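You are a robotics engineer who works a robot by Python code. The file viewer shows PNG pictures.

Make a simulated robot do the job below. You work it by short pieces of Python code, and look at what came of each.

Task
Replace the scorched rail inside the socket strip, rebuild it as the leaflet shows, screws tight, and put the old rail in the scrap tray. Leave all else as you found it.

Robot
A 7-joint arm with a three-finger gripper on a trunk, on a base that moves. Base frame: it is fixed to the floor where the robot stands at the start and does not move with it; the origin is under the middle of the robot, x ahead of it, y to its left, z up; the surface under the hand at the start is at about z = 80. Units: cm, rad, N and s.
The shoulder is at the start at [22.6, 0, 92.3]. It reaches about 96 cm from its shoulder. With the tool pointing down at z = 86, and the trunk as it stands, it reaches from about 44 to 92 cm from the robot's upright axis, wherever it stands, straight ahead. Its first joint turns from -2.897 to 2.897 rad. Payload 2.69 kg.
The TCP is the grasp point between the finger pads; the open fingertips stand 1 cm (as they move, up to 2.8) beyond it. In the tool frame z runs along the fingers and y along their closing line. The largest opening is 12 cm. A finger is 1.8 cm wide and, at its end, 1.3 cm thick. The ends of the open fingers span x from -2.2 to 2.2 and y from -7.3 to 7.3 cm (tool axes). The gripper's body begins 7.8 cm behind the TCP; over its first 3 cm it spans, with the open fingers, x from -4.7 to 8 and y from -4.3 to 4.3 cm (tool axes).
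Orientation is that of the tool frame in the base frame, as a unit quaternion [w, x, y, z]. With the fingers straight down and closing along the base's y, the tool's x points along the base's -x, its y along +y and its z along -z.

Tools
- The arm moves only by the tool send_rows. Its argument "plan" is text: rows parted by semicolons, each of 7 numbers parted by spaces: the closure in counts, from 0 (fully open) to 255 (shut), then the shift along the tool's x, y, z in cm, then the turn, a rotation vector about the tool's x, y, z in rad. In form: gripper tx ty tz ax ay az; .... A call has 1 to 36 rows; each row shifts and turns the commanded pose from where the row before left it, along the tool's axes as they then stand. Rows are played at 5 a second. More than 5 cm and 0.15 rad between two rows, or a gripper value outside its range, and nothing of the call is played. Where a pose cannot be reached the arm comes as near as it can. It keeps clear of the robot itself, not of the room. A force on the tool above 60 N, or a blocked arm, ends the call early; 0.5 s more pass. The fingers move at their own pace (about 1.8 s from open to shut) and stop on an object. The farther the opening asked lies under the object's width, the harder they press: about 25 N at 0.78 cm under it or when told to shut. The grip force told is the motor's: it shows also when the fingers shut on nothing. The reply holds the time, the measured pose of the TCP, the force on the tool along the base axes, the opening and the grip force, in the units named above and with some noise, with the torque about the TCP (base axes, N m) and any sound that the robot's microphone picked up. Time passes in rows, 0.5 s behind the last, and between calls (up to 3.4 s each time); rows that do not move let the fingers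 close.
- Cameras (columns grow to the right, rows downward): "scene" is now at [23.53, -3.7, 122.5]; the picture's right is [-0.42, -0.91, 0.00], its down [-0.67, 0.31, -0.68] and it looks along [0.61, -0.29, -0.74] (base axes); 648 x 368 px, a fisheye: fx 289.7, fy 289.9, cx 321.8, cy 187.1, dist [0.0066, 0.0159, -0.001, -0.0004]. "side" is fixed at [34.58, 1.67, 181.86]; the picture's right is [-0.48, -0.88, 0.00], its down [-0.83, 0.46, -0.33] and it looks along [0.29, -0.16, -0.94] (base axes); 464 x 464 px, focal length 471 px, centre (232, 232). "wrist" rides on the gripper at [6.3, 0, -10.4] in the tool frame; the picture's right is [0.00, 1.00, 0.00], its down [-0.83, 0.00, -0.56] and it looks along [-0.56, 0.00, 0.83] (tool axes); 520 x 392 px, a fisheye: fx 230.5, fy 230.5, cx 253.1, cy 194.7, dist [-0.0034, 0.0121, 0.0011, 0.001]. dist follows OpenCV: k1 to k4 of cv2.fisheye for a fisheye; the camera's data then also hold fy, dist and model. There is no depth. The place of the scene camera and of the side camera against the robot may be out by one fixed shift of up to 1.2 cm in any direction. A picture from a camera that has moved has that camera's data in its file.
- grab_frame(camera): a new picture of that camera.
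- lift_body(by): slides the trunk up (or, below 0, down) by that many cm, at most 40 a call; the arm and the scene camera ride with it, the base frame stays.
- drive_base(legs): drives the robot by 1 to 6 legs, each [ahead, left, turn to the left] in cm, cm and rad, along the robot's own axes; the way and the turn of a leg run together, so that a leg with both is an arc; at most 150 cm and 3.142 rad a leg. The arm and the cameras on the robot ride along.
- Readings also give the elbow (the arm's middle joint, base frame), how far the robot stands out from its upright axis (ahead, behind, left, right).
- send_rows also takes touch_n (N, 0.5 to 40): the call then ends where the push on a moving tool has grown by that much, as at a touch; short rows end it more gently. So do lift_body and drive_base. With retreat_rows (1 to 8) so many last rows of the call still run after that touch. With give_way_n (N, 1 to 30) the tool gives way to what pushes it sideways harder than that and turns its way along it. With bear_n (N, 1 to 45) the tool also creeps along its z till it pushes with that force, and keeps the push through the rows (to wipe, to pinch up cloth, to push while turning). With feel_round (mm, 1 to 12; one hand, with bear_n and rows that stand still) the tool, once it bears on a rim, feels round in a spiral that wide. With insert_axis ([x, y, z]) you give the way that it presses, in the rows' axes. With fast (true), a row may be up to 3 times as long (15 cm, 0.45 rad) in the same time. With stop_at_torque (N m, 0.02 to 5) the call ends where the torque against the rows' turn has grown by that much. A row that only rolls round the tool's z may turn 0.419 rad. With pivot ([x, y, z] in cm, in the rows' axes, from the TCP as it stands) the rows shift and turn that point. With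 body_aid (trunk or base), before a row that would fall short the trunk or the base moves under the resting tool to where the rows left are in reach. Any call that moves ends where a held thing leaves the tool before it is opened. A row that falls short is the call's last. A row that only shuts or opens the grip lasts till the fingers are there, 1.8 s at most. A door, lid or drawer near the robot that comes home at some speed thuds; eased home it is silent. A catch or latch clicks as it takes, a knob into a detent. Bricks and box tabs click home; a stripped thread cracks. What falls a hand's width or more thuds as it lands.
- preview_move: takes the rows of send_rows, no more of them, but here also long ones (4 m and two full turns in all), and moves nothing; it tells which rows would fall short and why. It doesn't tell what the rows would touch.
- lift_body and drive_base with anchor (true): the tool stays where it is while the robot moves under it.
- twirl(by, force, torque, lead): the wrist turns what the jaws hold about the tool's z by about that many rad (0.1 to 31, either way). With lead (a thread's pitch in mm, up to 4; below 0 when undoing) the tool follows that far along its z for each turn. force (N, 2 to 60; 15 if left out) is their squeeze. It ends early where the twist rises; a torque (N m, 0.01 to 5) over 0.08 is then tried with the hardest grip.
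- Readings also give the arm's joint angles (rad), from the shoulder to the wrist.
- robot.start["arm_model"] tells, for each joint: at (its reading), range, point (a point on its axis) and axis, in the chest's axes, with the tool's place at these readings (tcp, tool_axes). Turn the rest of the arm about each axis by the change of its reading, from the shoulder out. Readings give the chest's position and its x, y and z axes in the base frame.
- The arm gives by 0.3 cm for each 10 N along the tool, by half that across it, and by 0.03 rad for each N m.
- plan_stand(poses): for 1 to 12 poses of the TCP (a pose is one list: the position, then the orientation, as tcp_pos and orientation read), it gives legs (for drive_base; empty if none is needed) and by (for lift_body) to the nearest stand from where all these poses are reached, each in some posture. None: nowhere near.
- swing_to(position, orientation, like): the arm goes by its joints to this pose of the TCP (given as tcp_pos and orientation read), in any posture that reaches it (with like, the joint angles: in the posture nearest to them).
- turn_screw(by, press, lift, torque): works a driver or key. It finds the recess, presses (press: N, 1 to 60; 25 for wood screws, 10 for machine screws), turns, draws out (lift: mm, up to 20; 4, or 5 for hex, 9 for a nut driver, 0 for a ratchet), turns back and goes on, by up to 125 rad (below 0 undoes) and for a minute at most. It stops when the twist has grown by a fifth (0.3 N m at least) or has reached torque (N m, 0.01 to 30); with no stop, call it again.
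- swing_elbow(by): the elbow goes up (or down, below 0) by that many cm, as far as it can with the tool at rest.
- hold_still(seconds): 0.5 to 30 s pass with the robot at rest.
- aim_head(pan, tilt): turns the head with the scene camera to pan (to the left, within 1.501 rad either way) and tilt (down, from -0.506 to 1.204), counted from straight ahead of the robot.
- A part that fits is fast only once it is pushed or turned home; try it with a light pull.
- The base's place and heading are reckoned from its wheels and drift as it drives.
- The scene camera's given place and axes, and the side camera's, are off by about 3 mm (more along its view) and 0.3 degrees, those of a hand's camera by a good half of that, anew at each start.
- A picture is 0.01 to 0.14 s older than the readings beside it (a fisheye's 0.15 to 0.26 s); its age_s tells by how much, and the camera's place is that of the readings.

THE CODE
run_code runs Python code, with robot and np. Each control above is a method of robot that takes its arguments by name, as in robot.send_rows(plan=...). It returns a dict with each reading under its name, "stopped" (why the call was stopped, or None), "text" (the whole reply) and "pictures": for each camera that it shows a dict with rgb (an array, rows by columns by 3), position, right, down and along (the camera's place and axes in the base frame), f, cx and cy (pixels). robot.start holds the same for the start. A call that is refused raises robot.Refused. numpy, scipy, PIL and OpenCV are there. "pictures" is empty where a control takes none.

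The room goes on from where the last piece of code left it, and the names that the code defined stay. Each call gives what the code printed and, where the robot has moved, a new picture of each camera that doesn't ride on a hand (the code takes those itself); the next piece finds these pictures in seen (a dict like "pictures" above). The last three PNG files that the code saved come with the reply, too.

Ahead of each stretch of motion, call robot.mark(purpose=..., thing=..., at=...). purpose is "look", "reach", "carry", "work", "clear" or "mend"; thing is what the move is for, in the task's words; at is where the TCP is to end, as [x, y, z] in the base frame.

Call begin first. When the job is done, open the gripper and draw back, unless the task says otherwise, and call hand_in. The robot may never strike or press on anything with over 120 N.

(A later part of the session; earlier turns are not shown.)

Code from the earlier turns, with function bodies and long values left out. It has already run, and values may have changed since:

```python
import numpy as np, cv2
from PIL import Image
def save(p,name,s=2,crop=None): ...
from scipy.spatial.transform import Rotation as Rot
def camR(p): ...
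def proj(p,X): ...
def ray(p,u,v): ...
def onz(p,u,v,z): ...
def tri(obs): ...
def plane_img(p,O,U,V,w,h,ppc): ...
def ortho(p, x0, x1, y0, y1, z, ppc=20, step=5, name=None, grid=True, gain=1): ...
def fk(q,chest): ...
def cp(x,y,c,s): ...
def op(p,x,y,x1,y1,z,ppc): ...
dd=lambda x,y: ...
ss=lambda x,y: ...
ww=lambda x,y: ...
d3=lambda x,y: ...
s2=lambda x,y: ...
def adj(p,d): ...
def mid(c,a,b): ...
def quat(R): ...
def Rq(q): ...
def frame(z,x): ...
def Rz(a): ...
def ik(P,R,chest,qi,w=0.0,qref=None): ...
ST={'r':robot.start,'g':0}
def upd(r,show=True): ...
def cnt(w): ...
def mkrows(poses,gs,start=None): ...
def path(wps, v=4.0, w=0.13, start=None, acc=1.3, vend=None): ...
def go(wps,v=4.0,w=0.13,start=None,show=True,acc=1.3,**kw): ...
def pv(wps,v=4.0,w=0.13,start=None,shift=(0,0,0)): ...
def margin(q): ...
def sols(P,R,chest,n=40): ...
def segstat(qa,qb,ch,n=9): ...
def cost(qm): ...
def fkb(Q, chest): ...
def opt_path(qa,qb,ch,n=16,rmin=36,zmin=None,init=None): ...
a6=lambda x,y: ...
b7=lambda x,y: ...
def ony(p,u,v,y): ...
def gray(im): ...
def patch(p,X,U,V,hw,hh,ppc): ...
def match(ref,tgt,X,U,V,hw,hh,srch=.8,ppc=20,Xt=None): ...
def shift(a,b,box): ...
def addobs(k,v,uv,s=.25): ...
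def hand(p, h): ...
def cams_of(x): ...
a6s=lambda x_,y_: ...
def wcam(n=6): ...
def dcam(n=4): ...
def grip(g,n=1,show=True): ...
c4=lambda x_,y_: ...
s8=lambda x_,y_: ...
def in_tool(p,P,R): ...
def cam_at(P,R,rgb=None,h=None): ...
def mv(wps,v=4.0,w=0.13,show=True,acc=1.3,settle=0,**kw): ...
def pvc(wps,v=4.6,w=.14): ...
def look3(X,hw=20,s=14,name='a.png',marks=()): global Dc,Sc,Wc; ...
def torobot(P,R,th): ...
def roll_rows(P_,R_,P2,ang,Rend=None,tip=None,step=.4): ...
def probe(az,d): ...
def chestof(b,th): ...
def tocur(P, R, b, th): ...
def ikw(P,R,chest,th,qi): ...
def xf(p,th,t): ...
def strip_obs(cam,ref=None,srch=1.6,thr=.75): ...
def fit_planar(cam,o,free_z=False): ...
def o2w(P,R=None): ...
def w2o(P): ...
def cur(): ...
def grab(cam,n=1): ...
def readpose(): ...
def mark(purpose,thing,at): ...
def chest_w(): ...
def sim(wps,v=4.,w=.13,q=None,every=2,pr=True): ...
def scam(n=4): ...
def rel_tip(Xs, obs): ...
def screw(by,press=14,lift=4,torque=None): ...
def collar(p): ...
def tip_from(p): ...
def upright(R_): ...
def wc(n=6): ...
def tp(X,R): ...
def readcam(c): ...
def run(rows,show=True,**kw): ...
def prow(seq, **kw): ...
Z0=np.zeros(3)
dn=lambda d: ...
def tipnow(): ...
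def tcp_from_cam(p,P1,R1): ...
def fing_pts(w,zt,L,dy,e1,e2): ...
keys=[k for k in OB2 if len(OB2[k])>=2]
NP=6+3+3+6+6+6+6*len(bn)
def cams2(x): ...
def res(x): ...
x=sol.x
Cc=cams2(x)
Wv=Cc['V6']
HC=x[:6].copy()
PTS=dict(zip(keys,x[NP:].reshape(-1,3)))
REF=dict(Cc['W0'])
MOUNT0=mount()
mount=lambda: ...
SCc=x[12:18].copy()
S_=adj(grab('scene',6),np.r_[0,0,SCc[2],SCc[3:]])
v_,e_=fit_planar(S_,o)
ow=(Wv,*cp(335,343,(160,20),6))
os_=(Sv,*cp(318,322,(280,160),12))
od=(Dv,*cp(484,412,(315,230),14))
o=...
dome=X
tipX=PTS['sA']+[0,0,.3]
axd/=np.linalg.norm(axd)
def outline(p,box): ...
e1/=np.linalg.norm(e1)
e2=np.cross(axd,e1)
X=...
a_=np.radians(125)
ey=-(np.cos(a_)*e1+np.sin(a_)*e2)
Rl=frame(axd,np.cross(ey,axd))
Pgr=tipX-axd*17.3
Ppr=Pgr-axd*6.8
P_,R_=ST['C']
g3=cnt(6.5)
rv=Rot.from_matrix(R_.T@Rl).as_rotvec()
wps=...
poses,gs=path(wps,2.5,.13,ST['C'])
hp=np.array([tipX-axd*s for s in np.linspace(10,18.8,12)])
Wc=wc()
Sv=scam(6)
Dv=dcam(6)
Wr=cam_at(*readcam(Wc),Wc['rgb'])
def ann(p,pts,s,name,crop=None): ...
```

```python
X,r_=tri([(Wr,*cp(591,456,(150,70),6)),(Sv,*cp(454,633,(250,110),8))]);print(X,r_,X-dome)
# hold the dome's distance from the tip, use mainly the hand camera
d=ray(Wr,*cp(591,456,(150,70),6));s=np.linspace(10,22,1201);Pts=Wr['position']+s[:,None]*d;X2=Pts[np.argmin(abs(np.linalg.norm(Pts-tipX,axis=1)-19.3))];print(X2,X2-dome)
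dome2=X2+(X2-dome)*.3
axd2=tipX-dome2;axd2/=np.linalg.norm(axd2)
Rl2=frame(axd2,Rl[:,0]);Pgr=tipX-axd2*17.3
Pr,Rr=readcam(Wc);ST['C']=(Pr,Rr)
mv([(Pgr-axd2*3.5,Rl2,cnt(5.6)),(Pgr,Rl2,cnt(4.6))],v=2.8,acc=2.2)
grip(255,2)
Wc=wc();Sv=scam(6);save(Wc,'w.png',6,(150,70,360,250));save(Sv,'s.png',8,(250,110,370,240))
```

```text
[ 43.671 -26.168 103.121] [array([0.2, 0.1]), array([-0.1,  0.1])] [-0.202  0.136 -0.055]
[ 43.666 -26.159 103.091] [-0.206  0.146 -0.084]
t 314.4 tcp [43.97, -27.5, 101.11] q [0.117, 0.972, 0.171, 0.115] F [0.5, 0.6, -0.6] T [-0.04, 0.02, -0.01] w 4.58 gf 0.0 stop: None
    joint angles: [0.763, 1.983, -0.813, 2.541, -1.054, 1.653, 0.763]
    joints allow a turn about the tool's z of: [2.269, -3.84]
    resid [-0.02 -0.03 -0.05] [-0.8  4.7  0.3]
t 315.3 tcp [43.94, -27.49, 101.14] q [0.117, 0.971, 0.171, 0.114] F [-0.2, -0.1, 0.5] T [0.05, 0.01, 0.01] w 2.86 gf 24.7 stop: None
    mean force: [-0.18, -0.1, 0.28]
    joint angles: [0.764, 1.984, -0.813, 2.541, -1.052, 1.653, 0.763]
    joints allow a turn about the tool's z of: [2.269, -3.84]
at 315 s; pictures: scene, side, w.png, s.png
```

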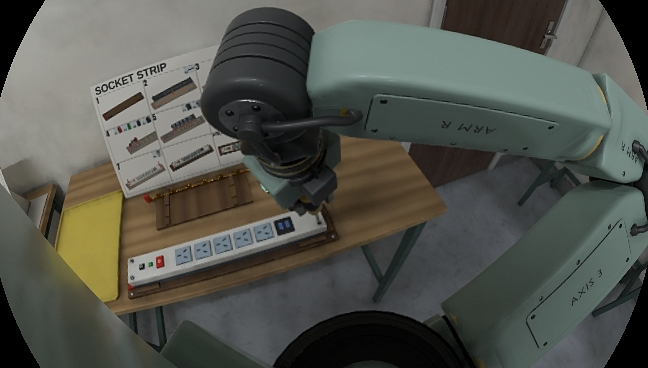

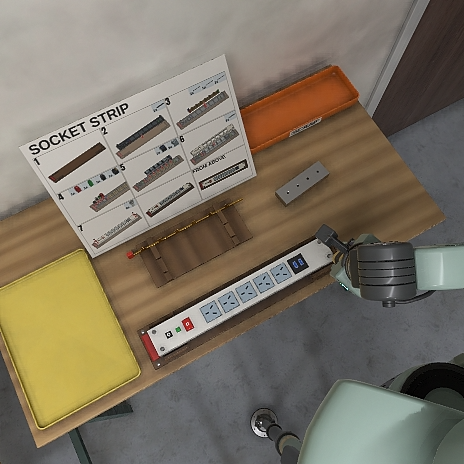

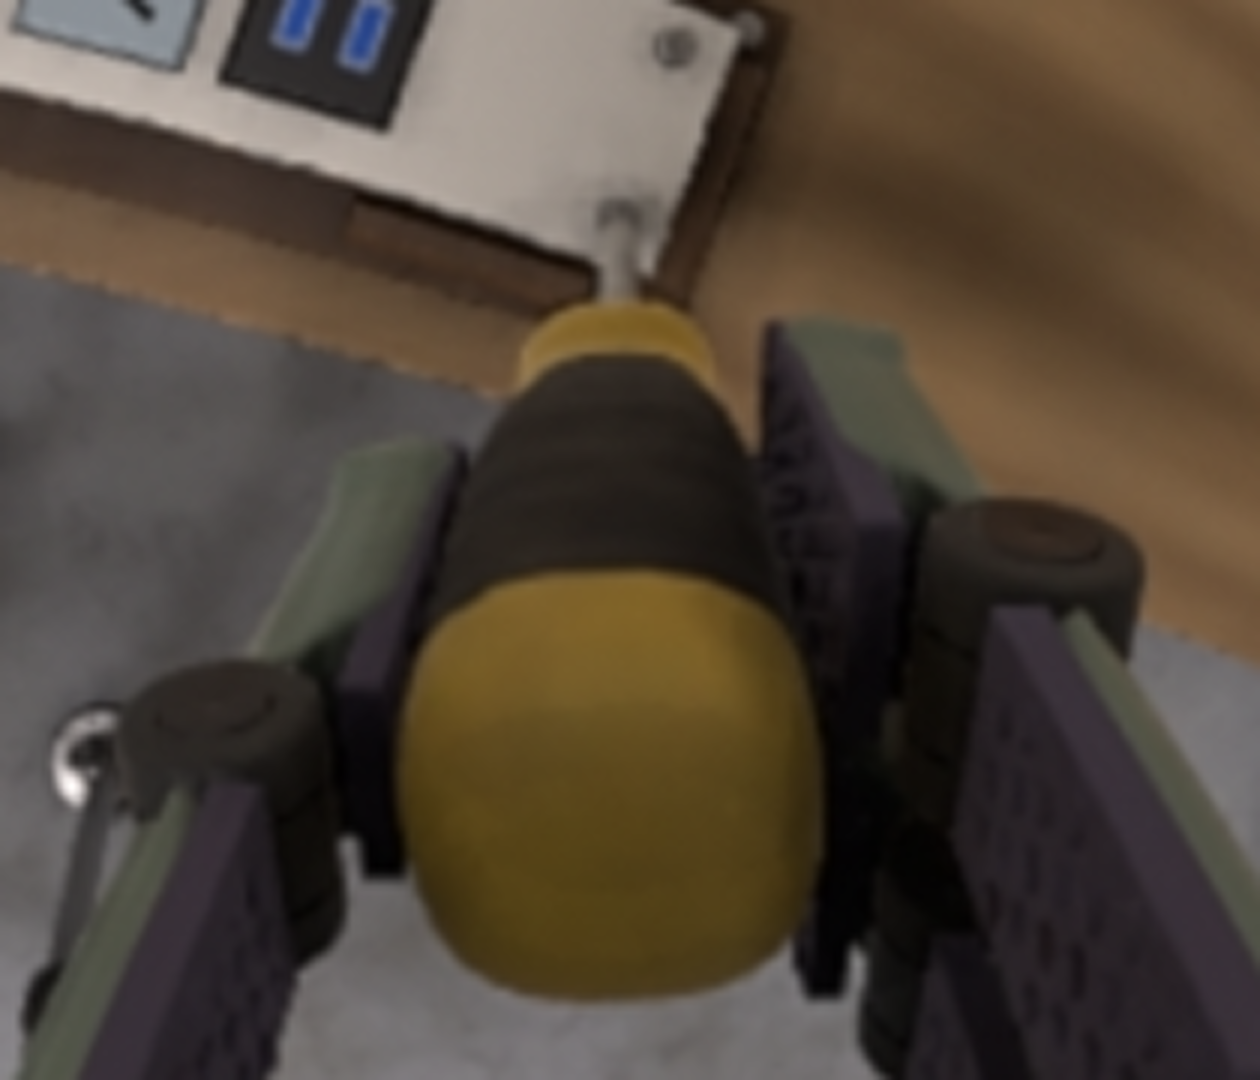

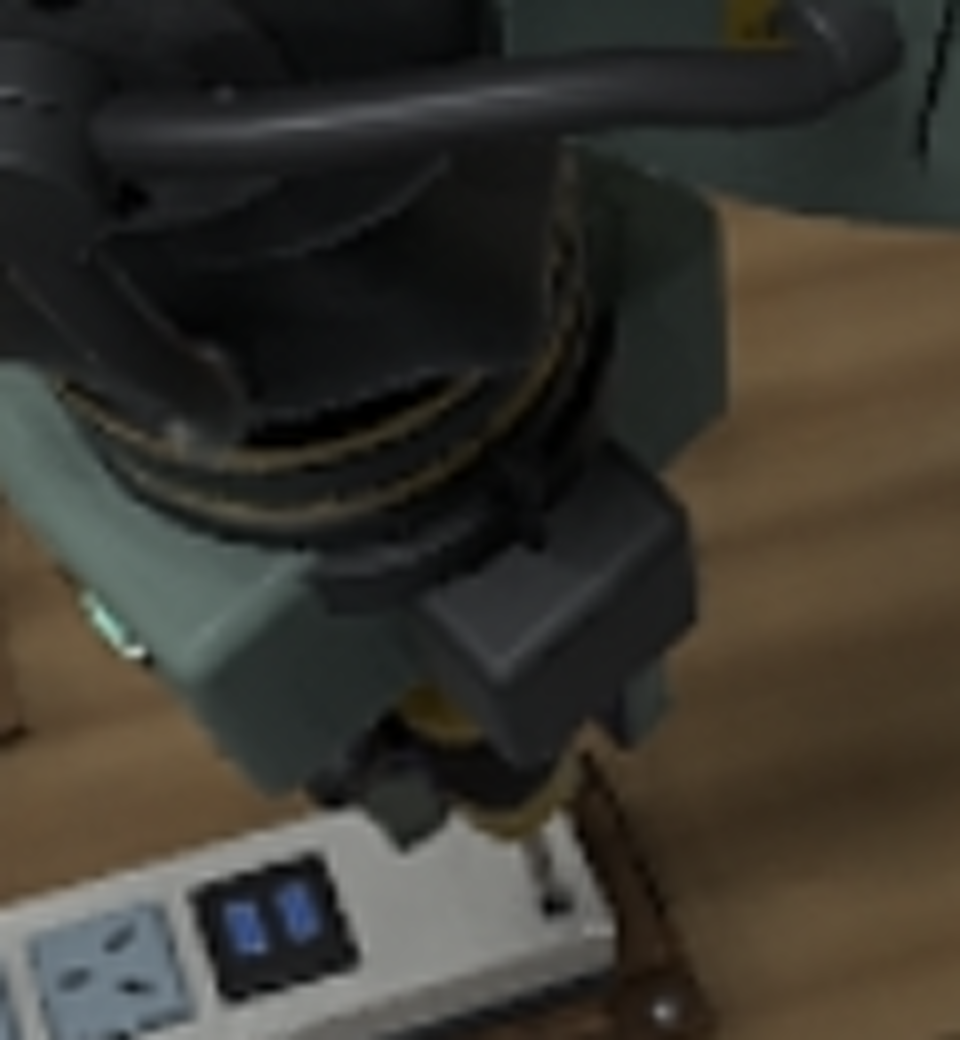

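```python
m_=hand(mount(),HC);d=ray(m_,*cp(618,219,(150,70),6));TIP=m_['position']+d*(17.45-m_['position'][2])/d[2];print(TIP)
WG=Wc
P_,R_=ST['C'];t_=P_+R_@TIP;print(t_)
Ru=frame([0,0,-1],R_[:,0]);rv=Rot.from_matrix(R_.T@Ru).as_rotvec()
wps=[(t_-(R_@Rot.from_rotvec(rv*s).as_matrix())@TIP,R_@Rot.from_rotvec(rv*s).as_matrix()) for s in (.25,.5,.75,1)]
mark('mend','screwdriver, to stand it upright on the screw',wps[-1][0])
mv(wps,v=1.0,w=.06,settle=3)
look3(PTS['sA']);save(Wc,'w.png',6,(150,70,360,250))
```

```text
[ 0.034  0.022 17.45 ]
[ 48.928 -29.648  84.692]
t 317.8 tcp [48.62, -30.71, 102.07] q [0.001, 0.982, 0.191, -0.004] F [-0.3, 0.9, -0.2] T [0.07, 0.07, -0.02] w 2.86 gf 24.6 stop: None
    mean force: [-0.23, 0.33, -0.31]
    joint angles: [0.672, 1.918, -1.038, 2.211, -0.963, 1.759, 0.487]
    joints allow a turn about the tool's z of: [2.618, -3.665]
    resid [-0.07  0.07 -0.14] [-3.3  6.6  8.1]
crop (232, 86) 14
crop (299, 203) 14
crop (308, 236) 14
at 318 s; pictures: scene, side, a.png, w.png
```

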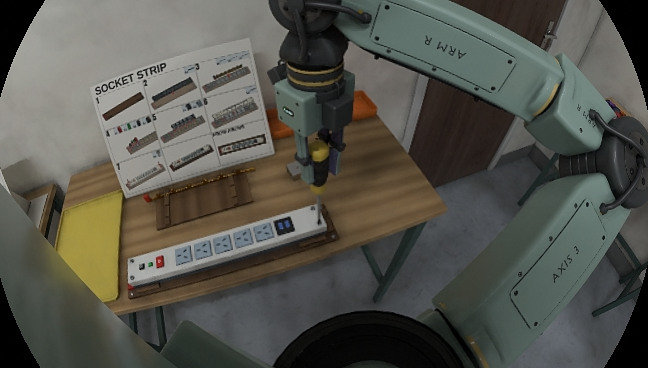

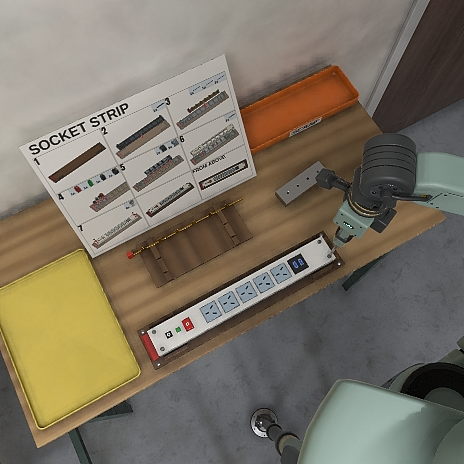

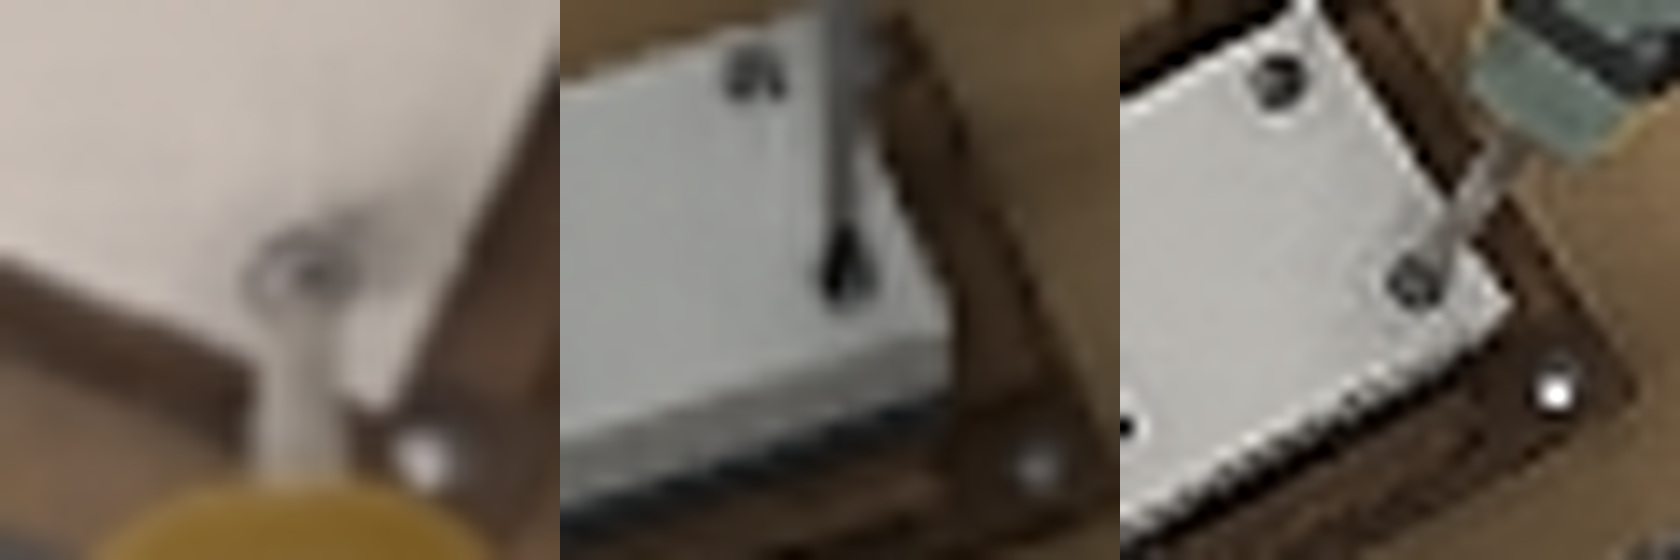

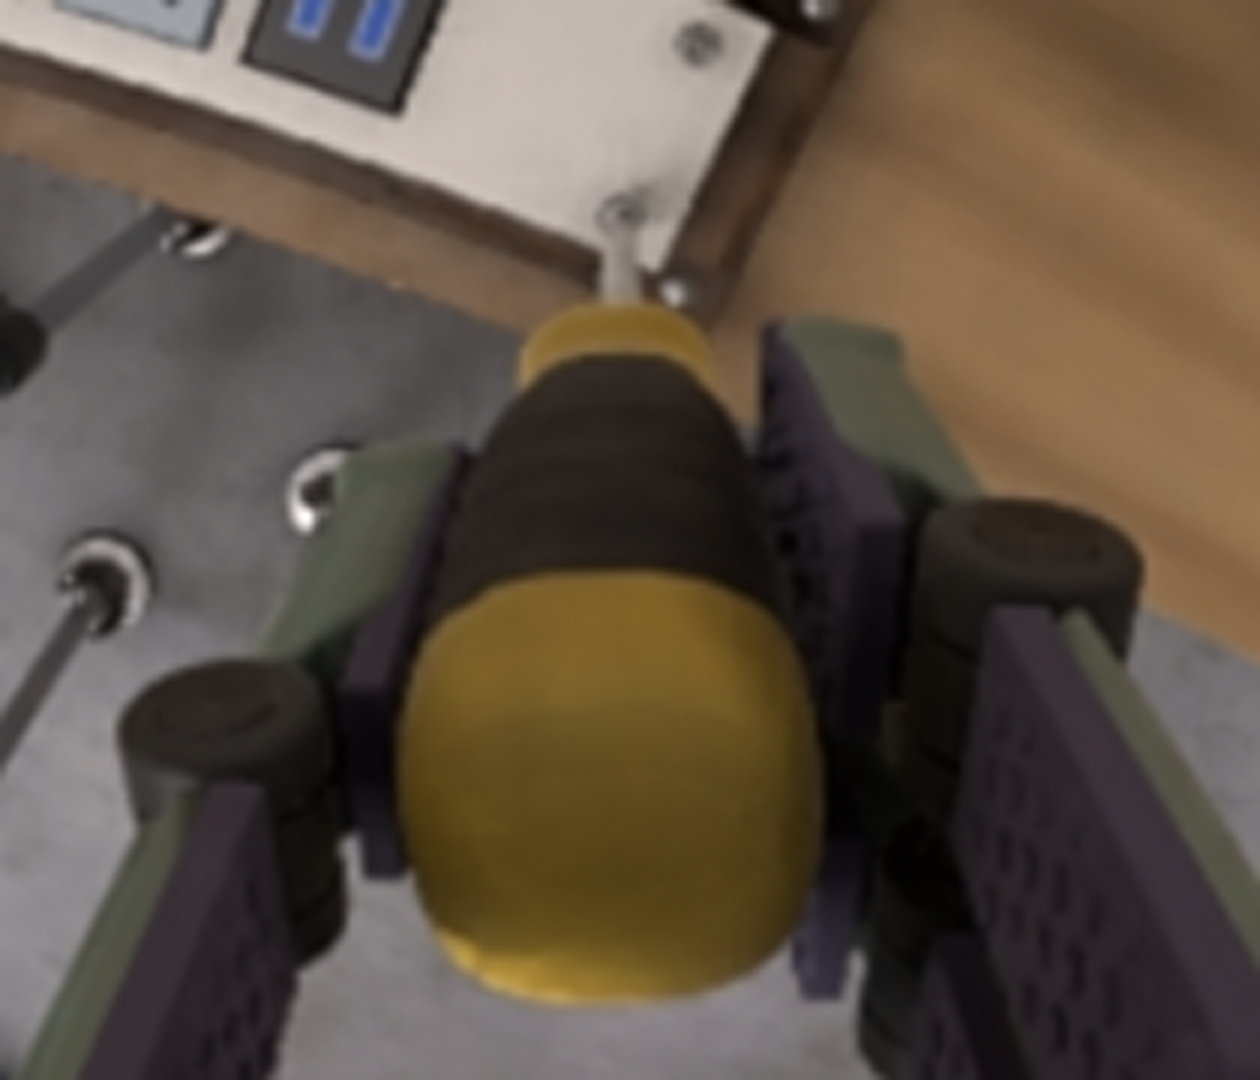

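```python
mark('work','near right cover screw',ST['C'][0])
prow([(np.array([-.02,.03,-.12]),0),(dn(.1),0)]+[(Z0,0)]*2)
r=prow([(Z0,-.08)]*12+[(Z0,0)]*2,stop_at_torque=.2)
print(r['text'])
```

```text
t 318.7 F [-1.07, 0.21, 4.41] T [0.01, 0.11, 0.01] w 2.86 q [0.672, 1.918, -1.038, 2.213, -0.965, 1.758, 0.487] z 102.05 stop: None []
t 319.7 F [0.6, -0.2, 0.0] T [-0.02, -0.05, 0.01] w 2.86 q [0.66, 1.899, -1.033, 2.208, -0.974, 1.775, 0.41] z 101.92 stop: stopped in row 3: the torque grew by the amount asked; the commanded pose is now the measured one []
time_s: 319.7
tcp_pos: [48.7, -30.62, 101.92]
orientation: [0.0, 0.973, 0.232, -0.004]
wrist_force: [0.6, -0.2, 0.0]
torque: [-0.02, -0.05, 0.01]
gripper_width: 2.86
grip_force: 24.8
joint angles: [0.66, 1.899, -1.033, 2.208, -0.974, 1.775, 0.41]
elbow: [24.19, -55.47, 116.58]
joints allow a turn about the tool's z of: [2.793, -3.491]
trunk travel left (down, up): [-60.9, 0.4]
robot x, y, heading: [3.09, -6.11, -0.826]
stands out: [58.3, 30.6, 30.6, 30.6]
chest position: [11.58, -15.14, 103.17]
chest axes: [[0.6792, -0.734, 0.0], [0.734, 0.6792, 0.0], [0.0, 0.0, 1.0]]
head pan, tilt: [0.452, 0.901]
stopped in row 3: the torque grew by the amount asked; the commanded pose is now the measured one
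at 320 s; pictures: scene, side
```

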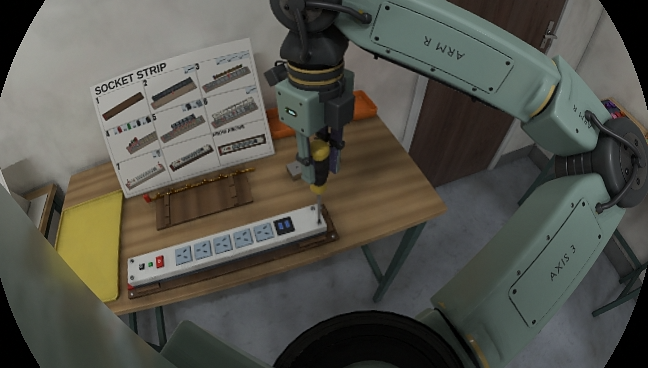

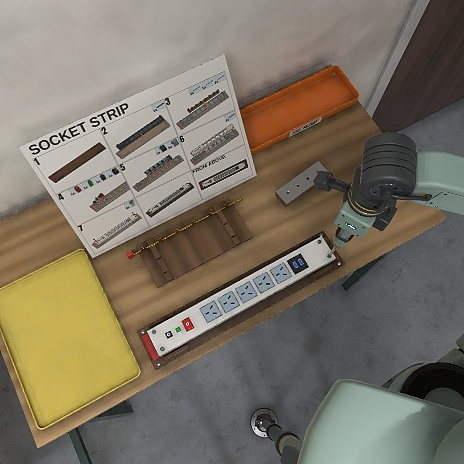

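```python
ST['C']=readpose()
prow([(dn(.15),0)]+[(Z0,0)]*2)
for k in range(3):
    r=prow([(Z0,.05)]*3+[(Z0,0)]*2,stop_at_torque=.3)
    if r['stopped']: ST['C']=readpose();break
```

```text
t 320.3 F [-0.16, 0.01, 2.75] T [-0.01, -0.01, -0.02] w 2.86 q [0.66, 1.899, -1.035, 2.208, -0.974, 1.775, 0.408] z 101.92 stop: None []
t 321.4 F [-0.05, -0.23, 2.6] T [-0.08, -0.03, 0.03] w 2.86 q [0.681, 1.934, -1.045, 2.21, -0.96, 1.742, 0.539] z 101.91 stop: None []
t 322.5 F [-0.42, 0.58, 2.7] T [0.01, -0.02, 0.02] w 2.86 q [0.696, 1.969, -1.063, 2.203, -0.941, 1.714, 0.663] z 102.05 stop: None []
t 323.6 F [0.44, -0.38, 5.15] T [-0.09, -0.1, -0.01] w 2.86 q [0.721, 2.004, -1.07, 2.21, -0.927, 1.679, 0.792] z 101.99 stop: None []
at 324 s; pictures: scene, side
```

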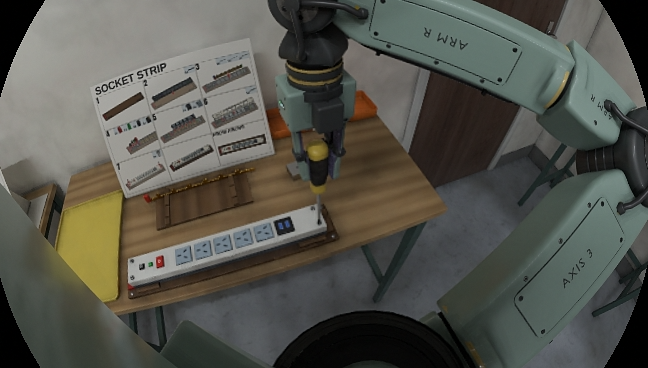

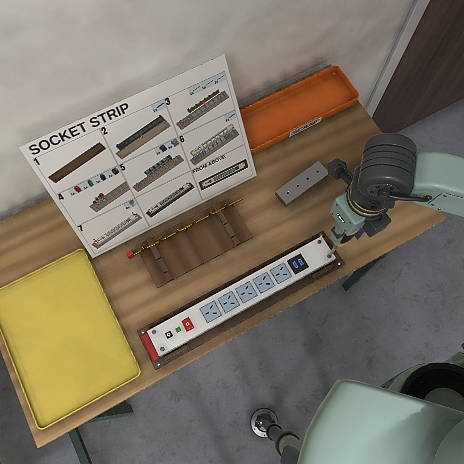

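```python
for k in range(2):
    r=prow([(Z0,.1)]*5+[(Z0,0)]*2,stop_at_torque=.3)
    if r['stopped']: ST['C']=readpose();break
look3(PTS['sA'])
```

```text
t 325.1 F [0.32, 0.73, 2.7] T [0.03, -0.08, -0.01] w 2.86 q [0.726, 2.002, -1.07, 2.208, -0.922, 1.677, 1.293] z 102.06 stop: None []
t 327.0 F [1.12, 0.34, 2.79] T [0.06, -0.11, -0.02] w 2.86 q [0.717, 1.998, -1.073, 2.21, -0.929, 1.679, 1.796] z 101.94 stop: None []
crop (232, 86) 14
crop (299, 203) 14
crop (308, 236) 14
at 327 s; pictures: scene, side, a.png
```

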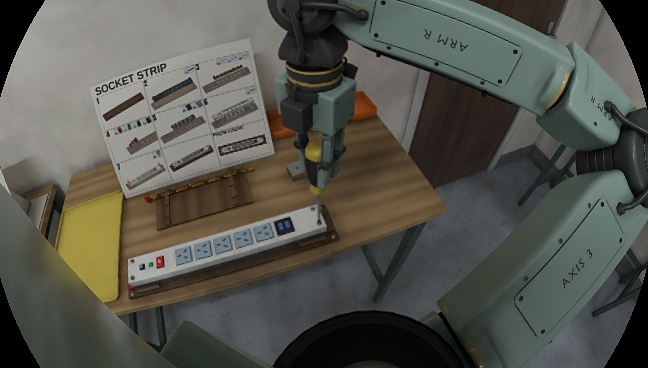

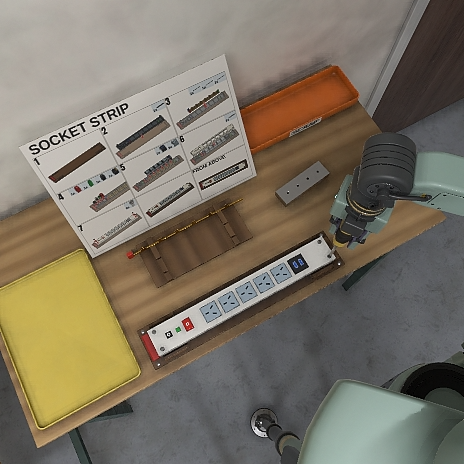

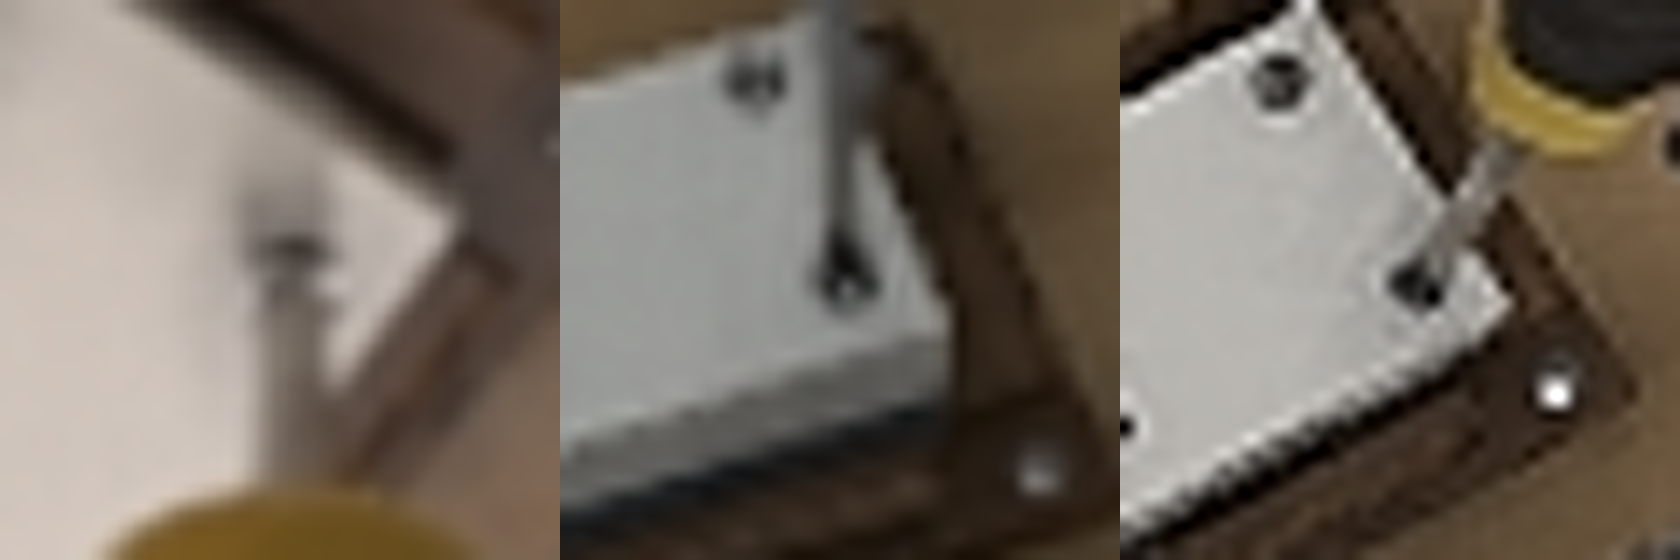

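```python
r=prow([(Z0,-.3)]*4+[(Z0,-.1)]+[(Z0,-.05)]*7,stop_at_torque=.15)
ST['C']=readpose();tA=tipnow();print('A end',tA,Rot.from_matrix(ST['C'][1]).as_euler('zyx'))
SC={'sA':tA[:2]}
def yawR(a): return frame([0,0,-1],[np.cos(a),np.sin(a),0])
def yaw_of(R): return np.arctan2(R[1,0],R[0,0])
P_,R_=ST['C'];q7=ST['r']['joint angles'][6];y0=yaw_of(R_);y1=y0-(2.3-q7);print(y0,y1)
tB=np.r_[tA[:2]+(PTS['sB']-PTS['sA'])[:2],85.2]
mark('reach','far right cover screw',tB+[0,0,17.45])
mv([tp(tA+[0,0,1.0],R_),tp(np.r_[(tA[:2]+tB[:2])/2,85.8],yawR((y0+y1)/2)),tp(tB,yawR(y1))],v=1.2,w=.148,settle=4)
look3(PTS['sB'],marks=[tipnow()])
```

```text
t 329.8 F [-0.3, -0.4, 6.3] T [-0.06, 0.0, 0.0] w 2.86 q [0.634, 1.871, -1.025, 2.206, -0.99, 1.81, 0.236] z 101.95 stop: None []
A end [ 48.791 -29.711  84.517] [-0.691 -0.01   3.133]
0.6912605451744599 -1.37273945482554
t 334.3 tcp [52.47, -30.9, 102.6] q [-0.003, 0.765, -0.644, -0.002] F [-0.7, 0.4, -0.9] T [0.03, 0.01, -0.01] w 2.86 gf 24.7 stop: None
    mean force: [-0.18, -0.2, -0.56]
    joint angles: [0.628, 1.988, -1.124, 2.107, -0.977, 1.698, 2.192]
    joints allow a turn about the tool's z of: [0.873, -5.236]
    resid [ 0.06 -0.07 -0.08] [ 7.1 -1.6 -3.2]
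crop (231, 85) 14
crop (292, 188) 14
crop (298, 221) 14
at 334 s; pictures: scene, side, a.png
```

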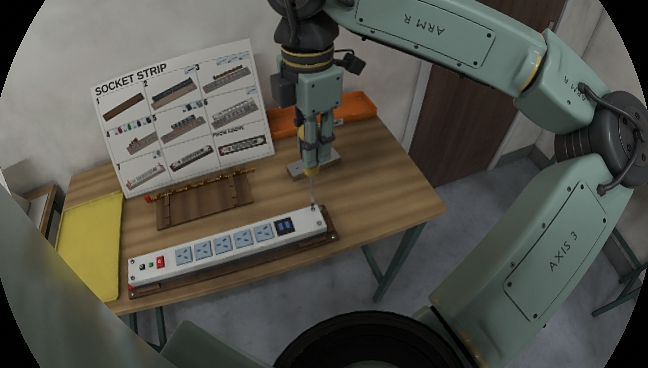

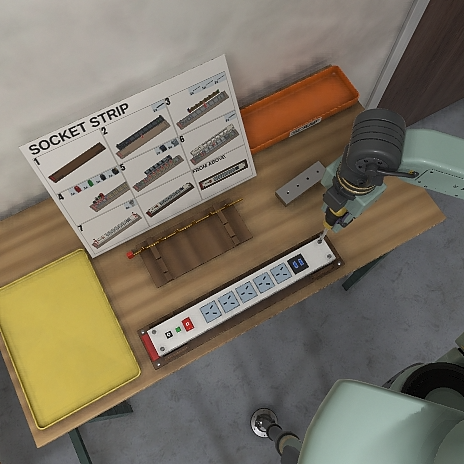

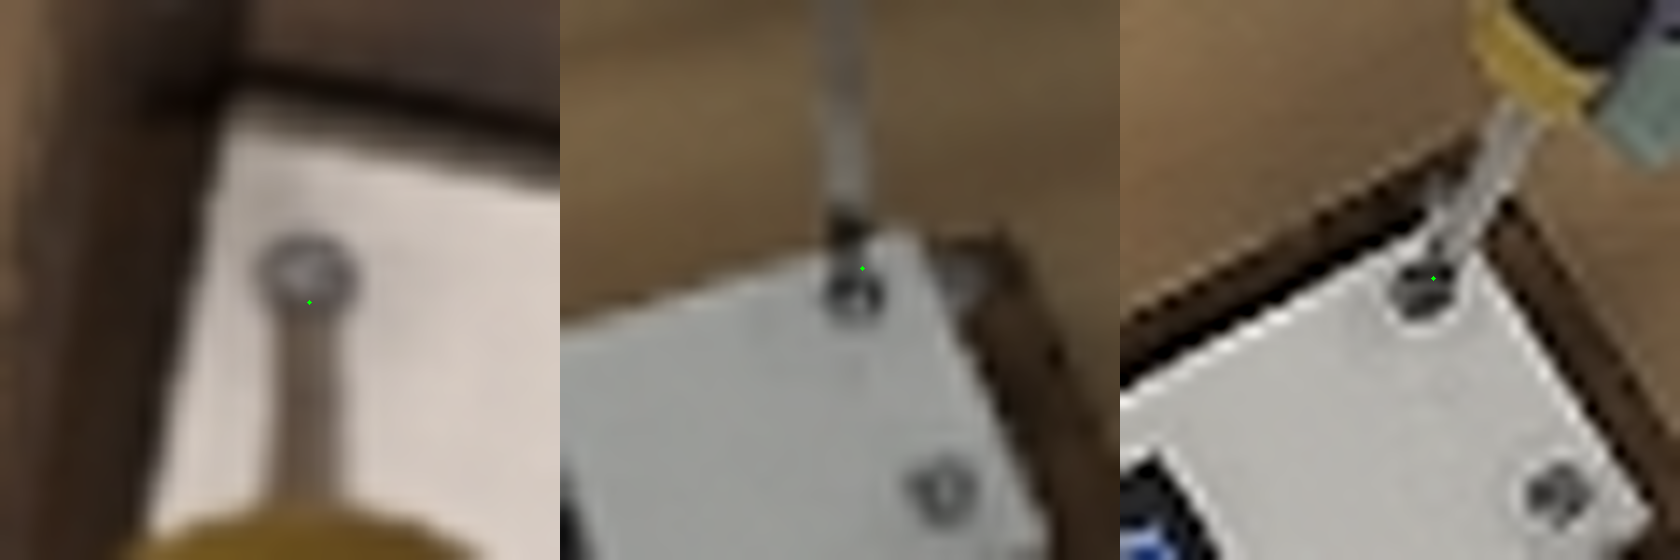

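```python
mark('work','far right cover screw',ST['C'][0]-[0,0,1])
prow([(np.array([0.0,-.09,-.4]),0),(dn(.35),0),(dn(.25),0)]+[(Z0,0)]*2);print(tipnow())
f=ST['r']['mean force'][2]
if f<6.5: prow([(dn((7-f)/24),0)]+[(Z0,0)]*2);print(tipnow())
yb=yaw_of(ST['C'][1])
r=prow([(Z0,-.08)]*22,stop_at_torque=.15)
if r['stopped']: ST['C']=readpose()
print(tipnow(),yaw_of(ST['C'][1])-yb)
look3(PTS['sB'])
```

```text
t 335.4 F [0.72, 0.32, 3.37] T [0.11, -0.09, -0.01] w 2.86 q [0.635, 1.977, -1.136, 2.124, -0.993, 1.681, 2.192] z 101.81 stop: None []
[ 52.587 -29.785  84.2  ]
t 336.1 F [0.68, -0.1, 8.01] T [0.05, -0.05, 0.01] w 2.86 q [0.634, 1.977, -1.138, 2.124, -0.993, 1.681, 2.194] z 101.81 stop: None []
[ 52.587 -29.785  84.049]
t 341.0 F [-0.4, -0.1, 5.4] T [0.06, 0.06, -0.07] w 2.86 q [0.576, 1.861, -1.077, 2.122, -1.049, 1.798, 0.504] z 101.72 stop: None []
[ 52.587 -29.785  84.049] 1.7599999999999998
crop (231, 85) 14
crop (292, 187) 14
crop (298, 221) 14
at 341 s; pictures: scene, side, a.png
```

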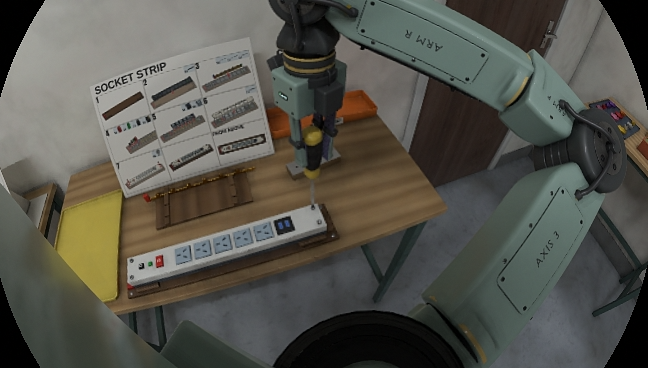

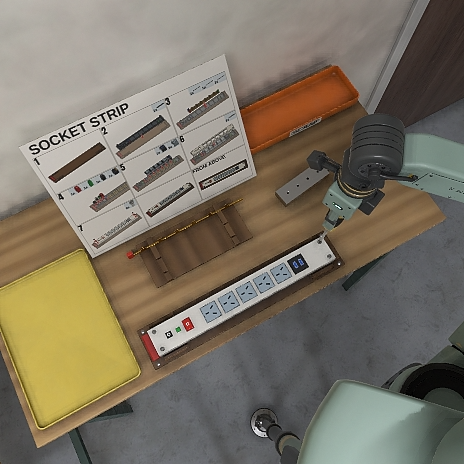

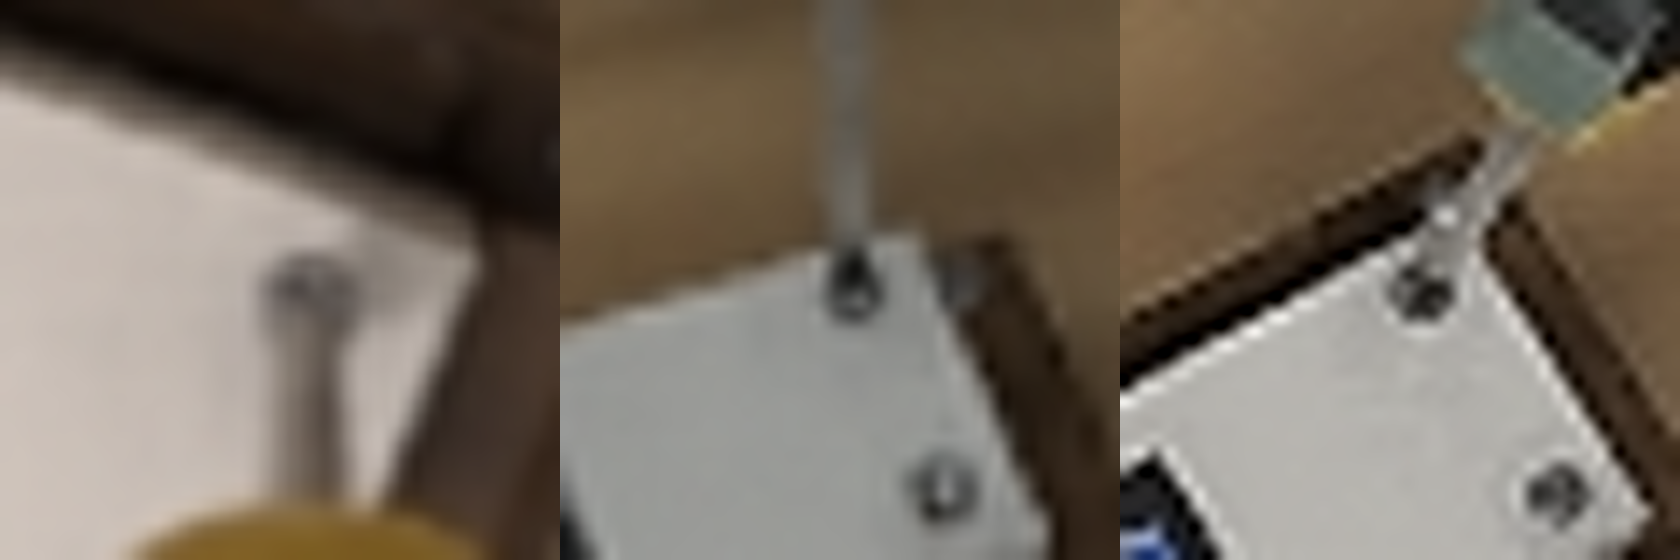

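```python
KZ=30.
def zfree(r): return tipnow()[2]+(r['wrist_force'][2]+.6)/KZ
def turn(ang,guard=.2,step=.393):
    n=int(np.ceil(abs(ang)/step-1e-6));y0=yaw_of(ST['C'][1]);Rb=ST['C'][1]
    r=prow([(Z0,ang/n)]*n,stop_at_torque=guard)
    if r['stopped']: ST['C']=readpose()
    print('   free height %.3f'%zfree(r));return r
def wind(ang,zt,dxy=(0,0),lift=.45):
    n=int(np.ceil(abs(ang)/.41));z=tipnow()[2];zf=max(zfree(ST['r']),z);up=zf+lift-z
    d=np.r_[dxy,0]
    return prow([(dn(-up*.6),0),(dn(-up*.4),0)]+[(Z0,ang/n)]*n+[(d+dn((zf+lift-zt)*.55),0),(dn((zf+lift-zt)*.45),0)])
r=turn(-2.95)
if not r['stopped']:
    for k in range(2):
        zf=zfree(r);wind(1.5*np.pi,zf-.2)
        r=turn(-1.5*np.pi)
        if r['stopped']: break
look3(PTS['sB'])
```

```text
t 343.1 F [0.8, 0.6, 5.3] T [0.02, 0.0, -0.02] w 2.86 q [0.564, 1.848, -1.077, 2.119, -1.059, 1.81, -2.447] z 101.7 stop: None []
   free height 84.245
t 346.5 F [0.1, -0.4, 4.8] T [0.0, -0.11, 0.02] w 2.86 q [0.621, 1.951, -1.124, 2.122, -1.007, 1.707, 2.206] z 101.64 stop: None []
t 349.3 F [0.4, 1.1, 7.2] T [0.1, -0.05, -0.01] w 2.86 q [0.569, 1.859, -1.08, 2.112, -1.051, 1.803, -2.45] z 101.72 stop: None []
   free height 84.305
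t 352.8 F [0.2, -0.1, 7.4] T [0.1, -0.02, -0.01] w 2.86 q [0.618, 1.96, -1.127, 2.112, -0.998, 1.709, 2.204] z 101.57 stop: None []
t 355.7 F [0.6, -0.8, 8.1] T [0.0, 0.04, -0.01] w 2.86 q [0.564, 1.861, -1.082, 2.112, -1.052, 1.805, -2.454] z 101.8 stop: None []
   free height 84.395
crop (234, 87) 14
crop (292, 187) 14
crop (298, 221) 14
at 356 s; pictures: scene, side, a.png
```

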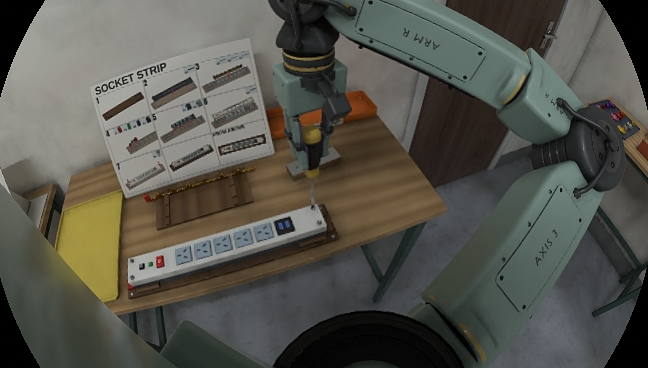

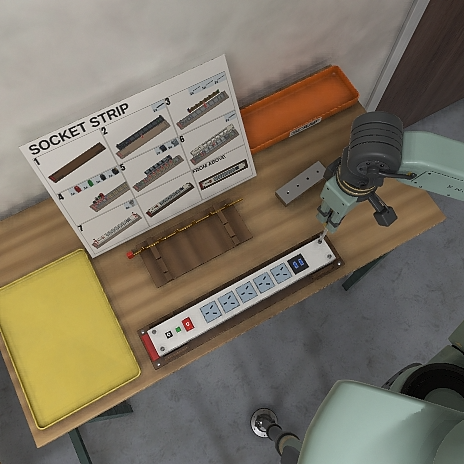

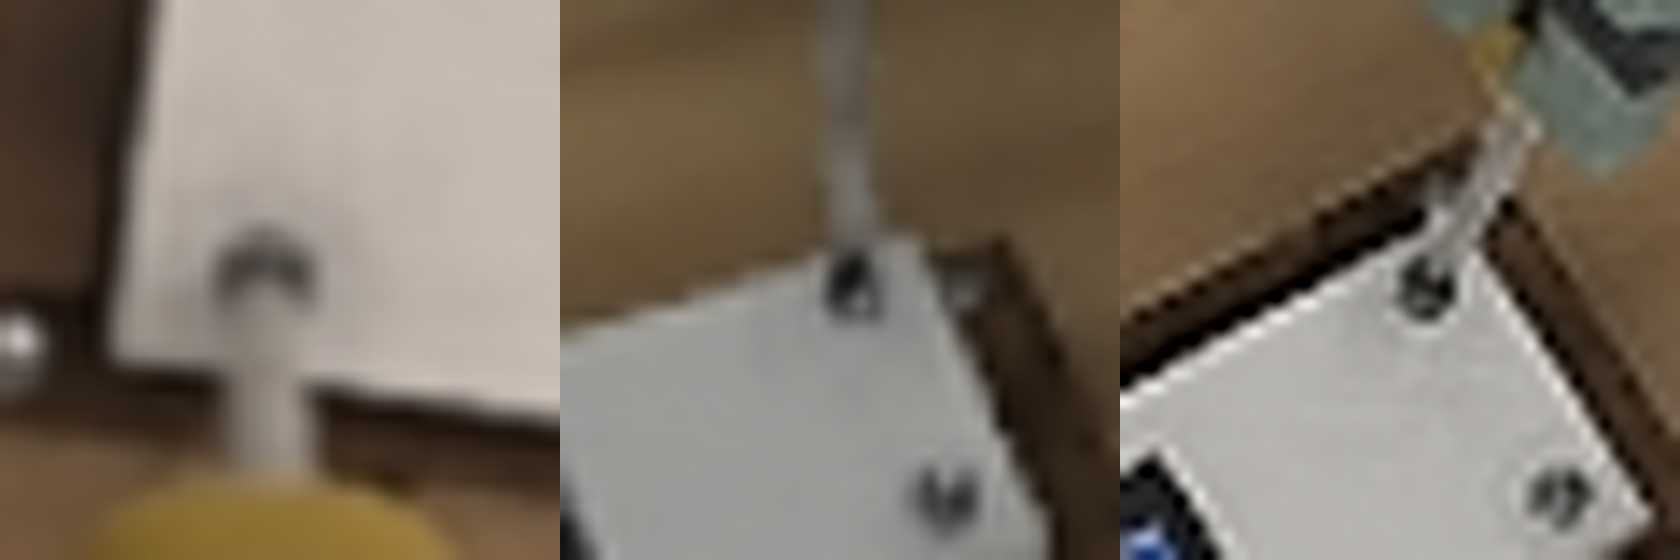

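```python
def undo(nmax,hist):
    for k in range(nmax):
        zf=hist[-1];wind(1.5*np.pi,zf-.18)
        r=turn(-1.5*np.pi);hist.append(zfree(r))
        if r['stopped'] or abs(r['gripper_width']-2.86)>.1 or r['wrist_force'][2]<1: print('halt');break
        if len(hist)>=3 and hist[-1]-hist[-3]<.035: print('no more rise');break
HB=[84.245,84.305,84.395];undo(5,HB);print(np.round(HB,3))
look3(PTS['sB'])
```

```text
t 359.0 F [-0.6, 0.1, 3.2] T [0.03, 0.0, -0.02] w 2.86 q [0.621, 1.972, -1.129, 2.117, -0.997, 1.702, 2.204] z 101.83 stop: None []
t 362.1 F [0.7, -0.8, 7.5] T [-0.02, -0.03, -0.03] w 2.86 q [0.567, 1.855, -1.08, 2.117, -1.056, 1.805, -2.456] z 101.91 stop: None []
   free height 84.485
t 365.5 F [0.0, 0.0, 2.8] T [0.06, 0.0, 0.01] w 2.86 q [0.623, 1.965, -1.127, 2.112, -0.995, 1.703, 2.197] z 101.91 stop: None []
t 368.4 F [-0.8, -0.3, 6.1] T [-0.03, 0.05, 0.01] w 2.86 q [0.564, 1.866, -1.08, 2.11, -1.049, 1.805, -2.452] z 101.96 stop: None []
   free height 84.528
t 371.7 F [0.0, -0.8, 5.2] T [-0.06, 0.06, -0.02] w 2.86 q [0.623, 1.967, -1.133, 2.114, -0.995, 1.7, 2.197] z 101.97 stop: None []
t 374.6 F [-1.0, 0.2, 7.3] T [-0.05, 0.06, -0.03] w 2.86 q [0.564, 1.868, -1.08, 2.107, -1.045, 1.806, -2.454] z 101.86 stop: None []
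   free height 84.612
t 378.0 F [-1.1, 0.1, 2.2] T [-0.02, 0.09, 0.03] w 2.86 q [0.63, 1.984, -1.129, 2.115, -0.986, 1.689, 2.194] z 102.0 stop: None []
t 380.9 F [0.3, -0.5, 6.3] T [0.06, 0.08, -0.02] w 2.86 q [0.569, 1.871, -1.086, 2.11, -1.045, 1.798, -2.457] z 102.04 stop: None []
   free height 84.662
t 384.5 F [-0.9, 0.6, 2.9] T [0.0, 0.01, 0.01] w 2.86 q [0.628, 1.983, -1.129, 2.112, -0.986, 1.695, 2.192] z 102.05 stop: None []
t 387.4 F [-0.2, 0.4, 3.4] T [0.04, 0.04, -0.03] w 2.86 q [0.574, 1.876, -1.082, 2.115, -1.044, 1.791, -2.461] z 102.02 stop: None []
   free height 84.615
no more rise
[84.245 84.305 84.395 84.485 84.528 84.612 84.662 84.615]
crop (234, 86) 14
crop (292, 188) 14
crop (298, 221) 14
at 387 s; pictures: scene, side, a.png
```

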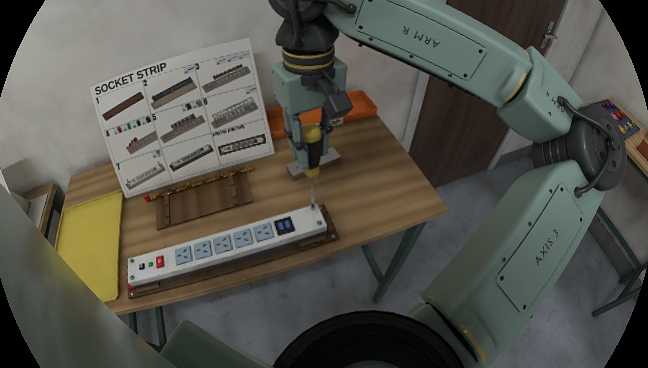

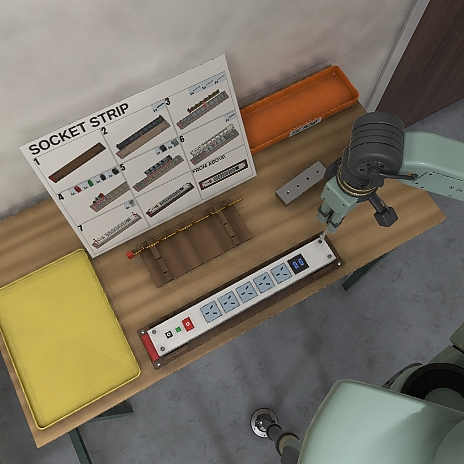

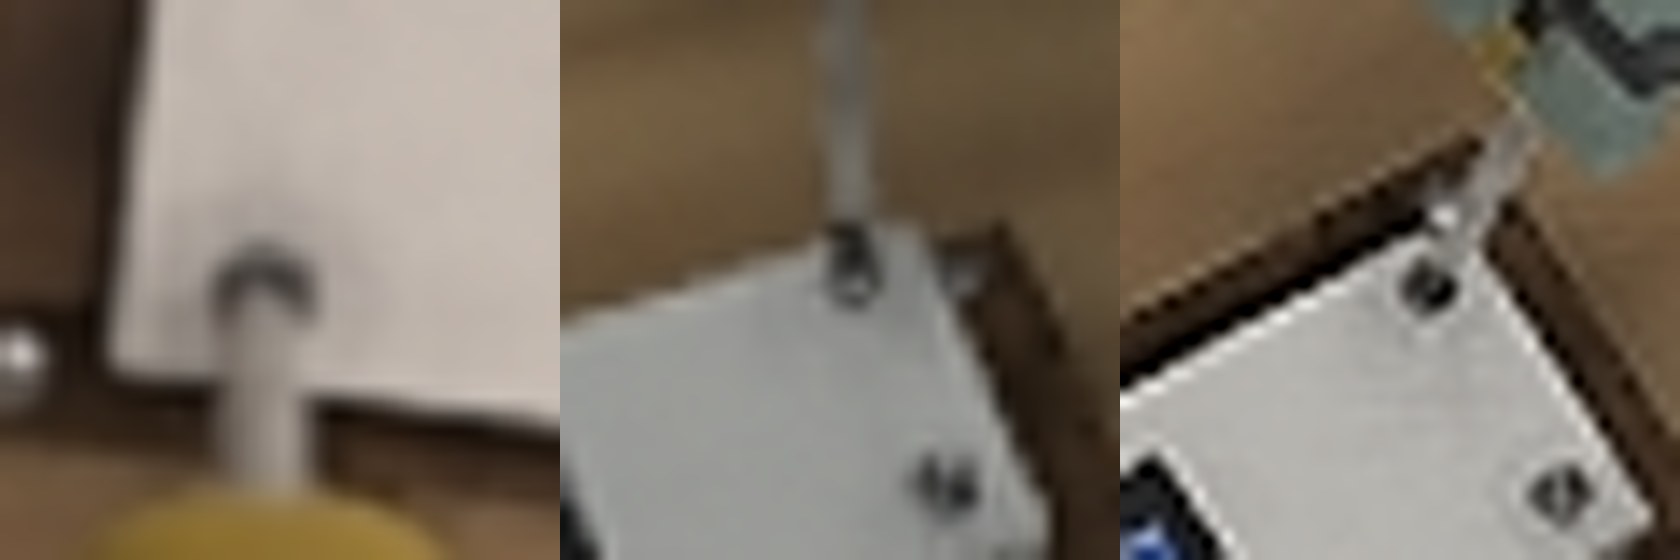

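```python
def turn(ang,guard=.2,step=.393,still=2):
    n=int(np.ceil(abs(ang)/step-1e-6))
    r=prow([(Z0,ang/n)]*n+[(Z0,0)]*still,stop_at_torque=guard)
    if r['stopped']: ST['C']=readpose()
    print('   free height %.3f'%zfree(r),'read',(readpose()[0][2]-17.45).round(2));return r
def zfree(r): return tipnow()[2]+(r.get('mean force',r['wrist_force'])[2]+.6)/KZ
for k in range(2):
    wind(1.5*np.pi,HB[-1]-.2);r=turn(-1.5*np.pi);HB.append(zfree(r))
    if r['stopped']: break
print(np.round(HB,3))
```

```text
t 391.1 F [0.0, -0.1, 6.7] T [-0.06, 0.1, 0.0] w 2.86 q [0.634, 1.995, -1.133, 2.11, -0.979, 1.688, 2.185] z 102.01 stop: None []
t 394.0 F [-0.23, 0.15, 5.38] T [-0.01, 0.02, 0.02] w 2.86 q [0.576, 1.881, -1.089, 2.107, -1.037, 1.789, -2.466] z 102.01 stop: None []
   free height 84.614 read 84.53
t 397.5 F [0.0, -0.1, 5.3] T [-0.05, 0.03, 0.01] w 2.86 q [0.635, 1.988, -1.131, 2.115, -0.983, 1.686, 2.189] z 102.03 stop: None []
t 400.4 F [-0.1, -0.25, 5.31] T [-0.04, 0.07, -0.01] w 2.86 q [0.576, 1.885, -1.086, 2.11, -1.037, 1.789, -2.457] z 101.99 stop: None []
   free height 84.611 read 84.55
[84.245 84.305 84.395 84.485 84.528 84.612 84.662 84.615 84.614 84.611]
at 400 s; pictures: scene, side
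```

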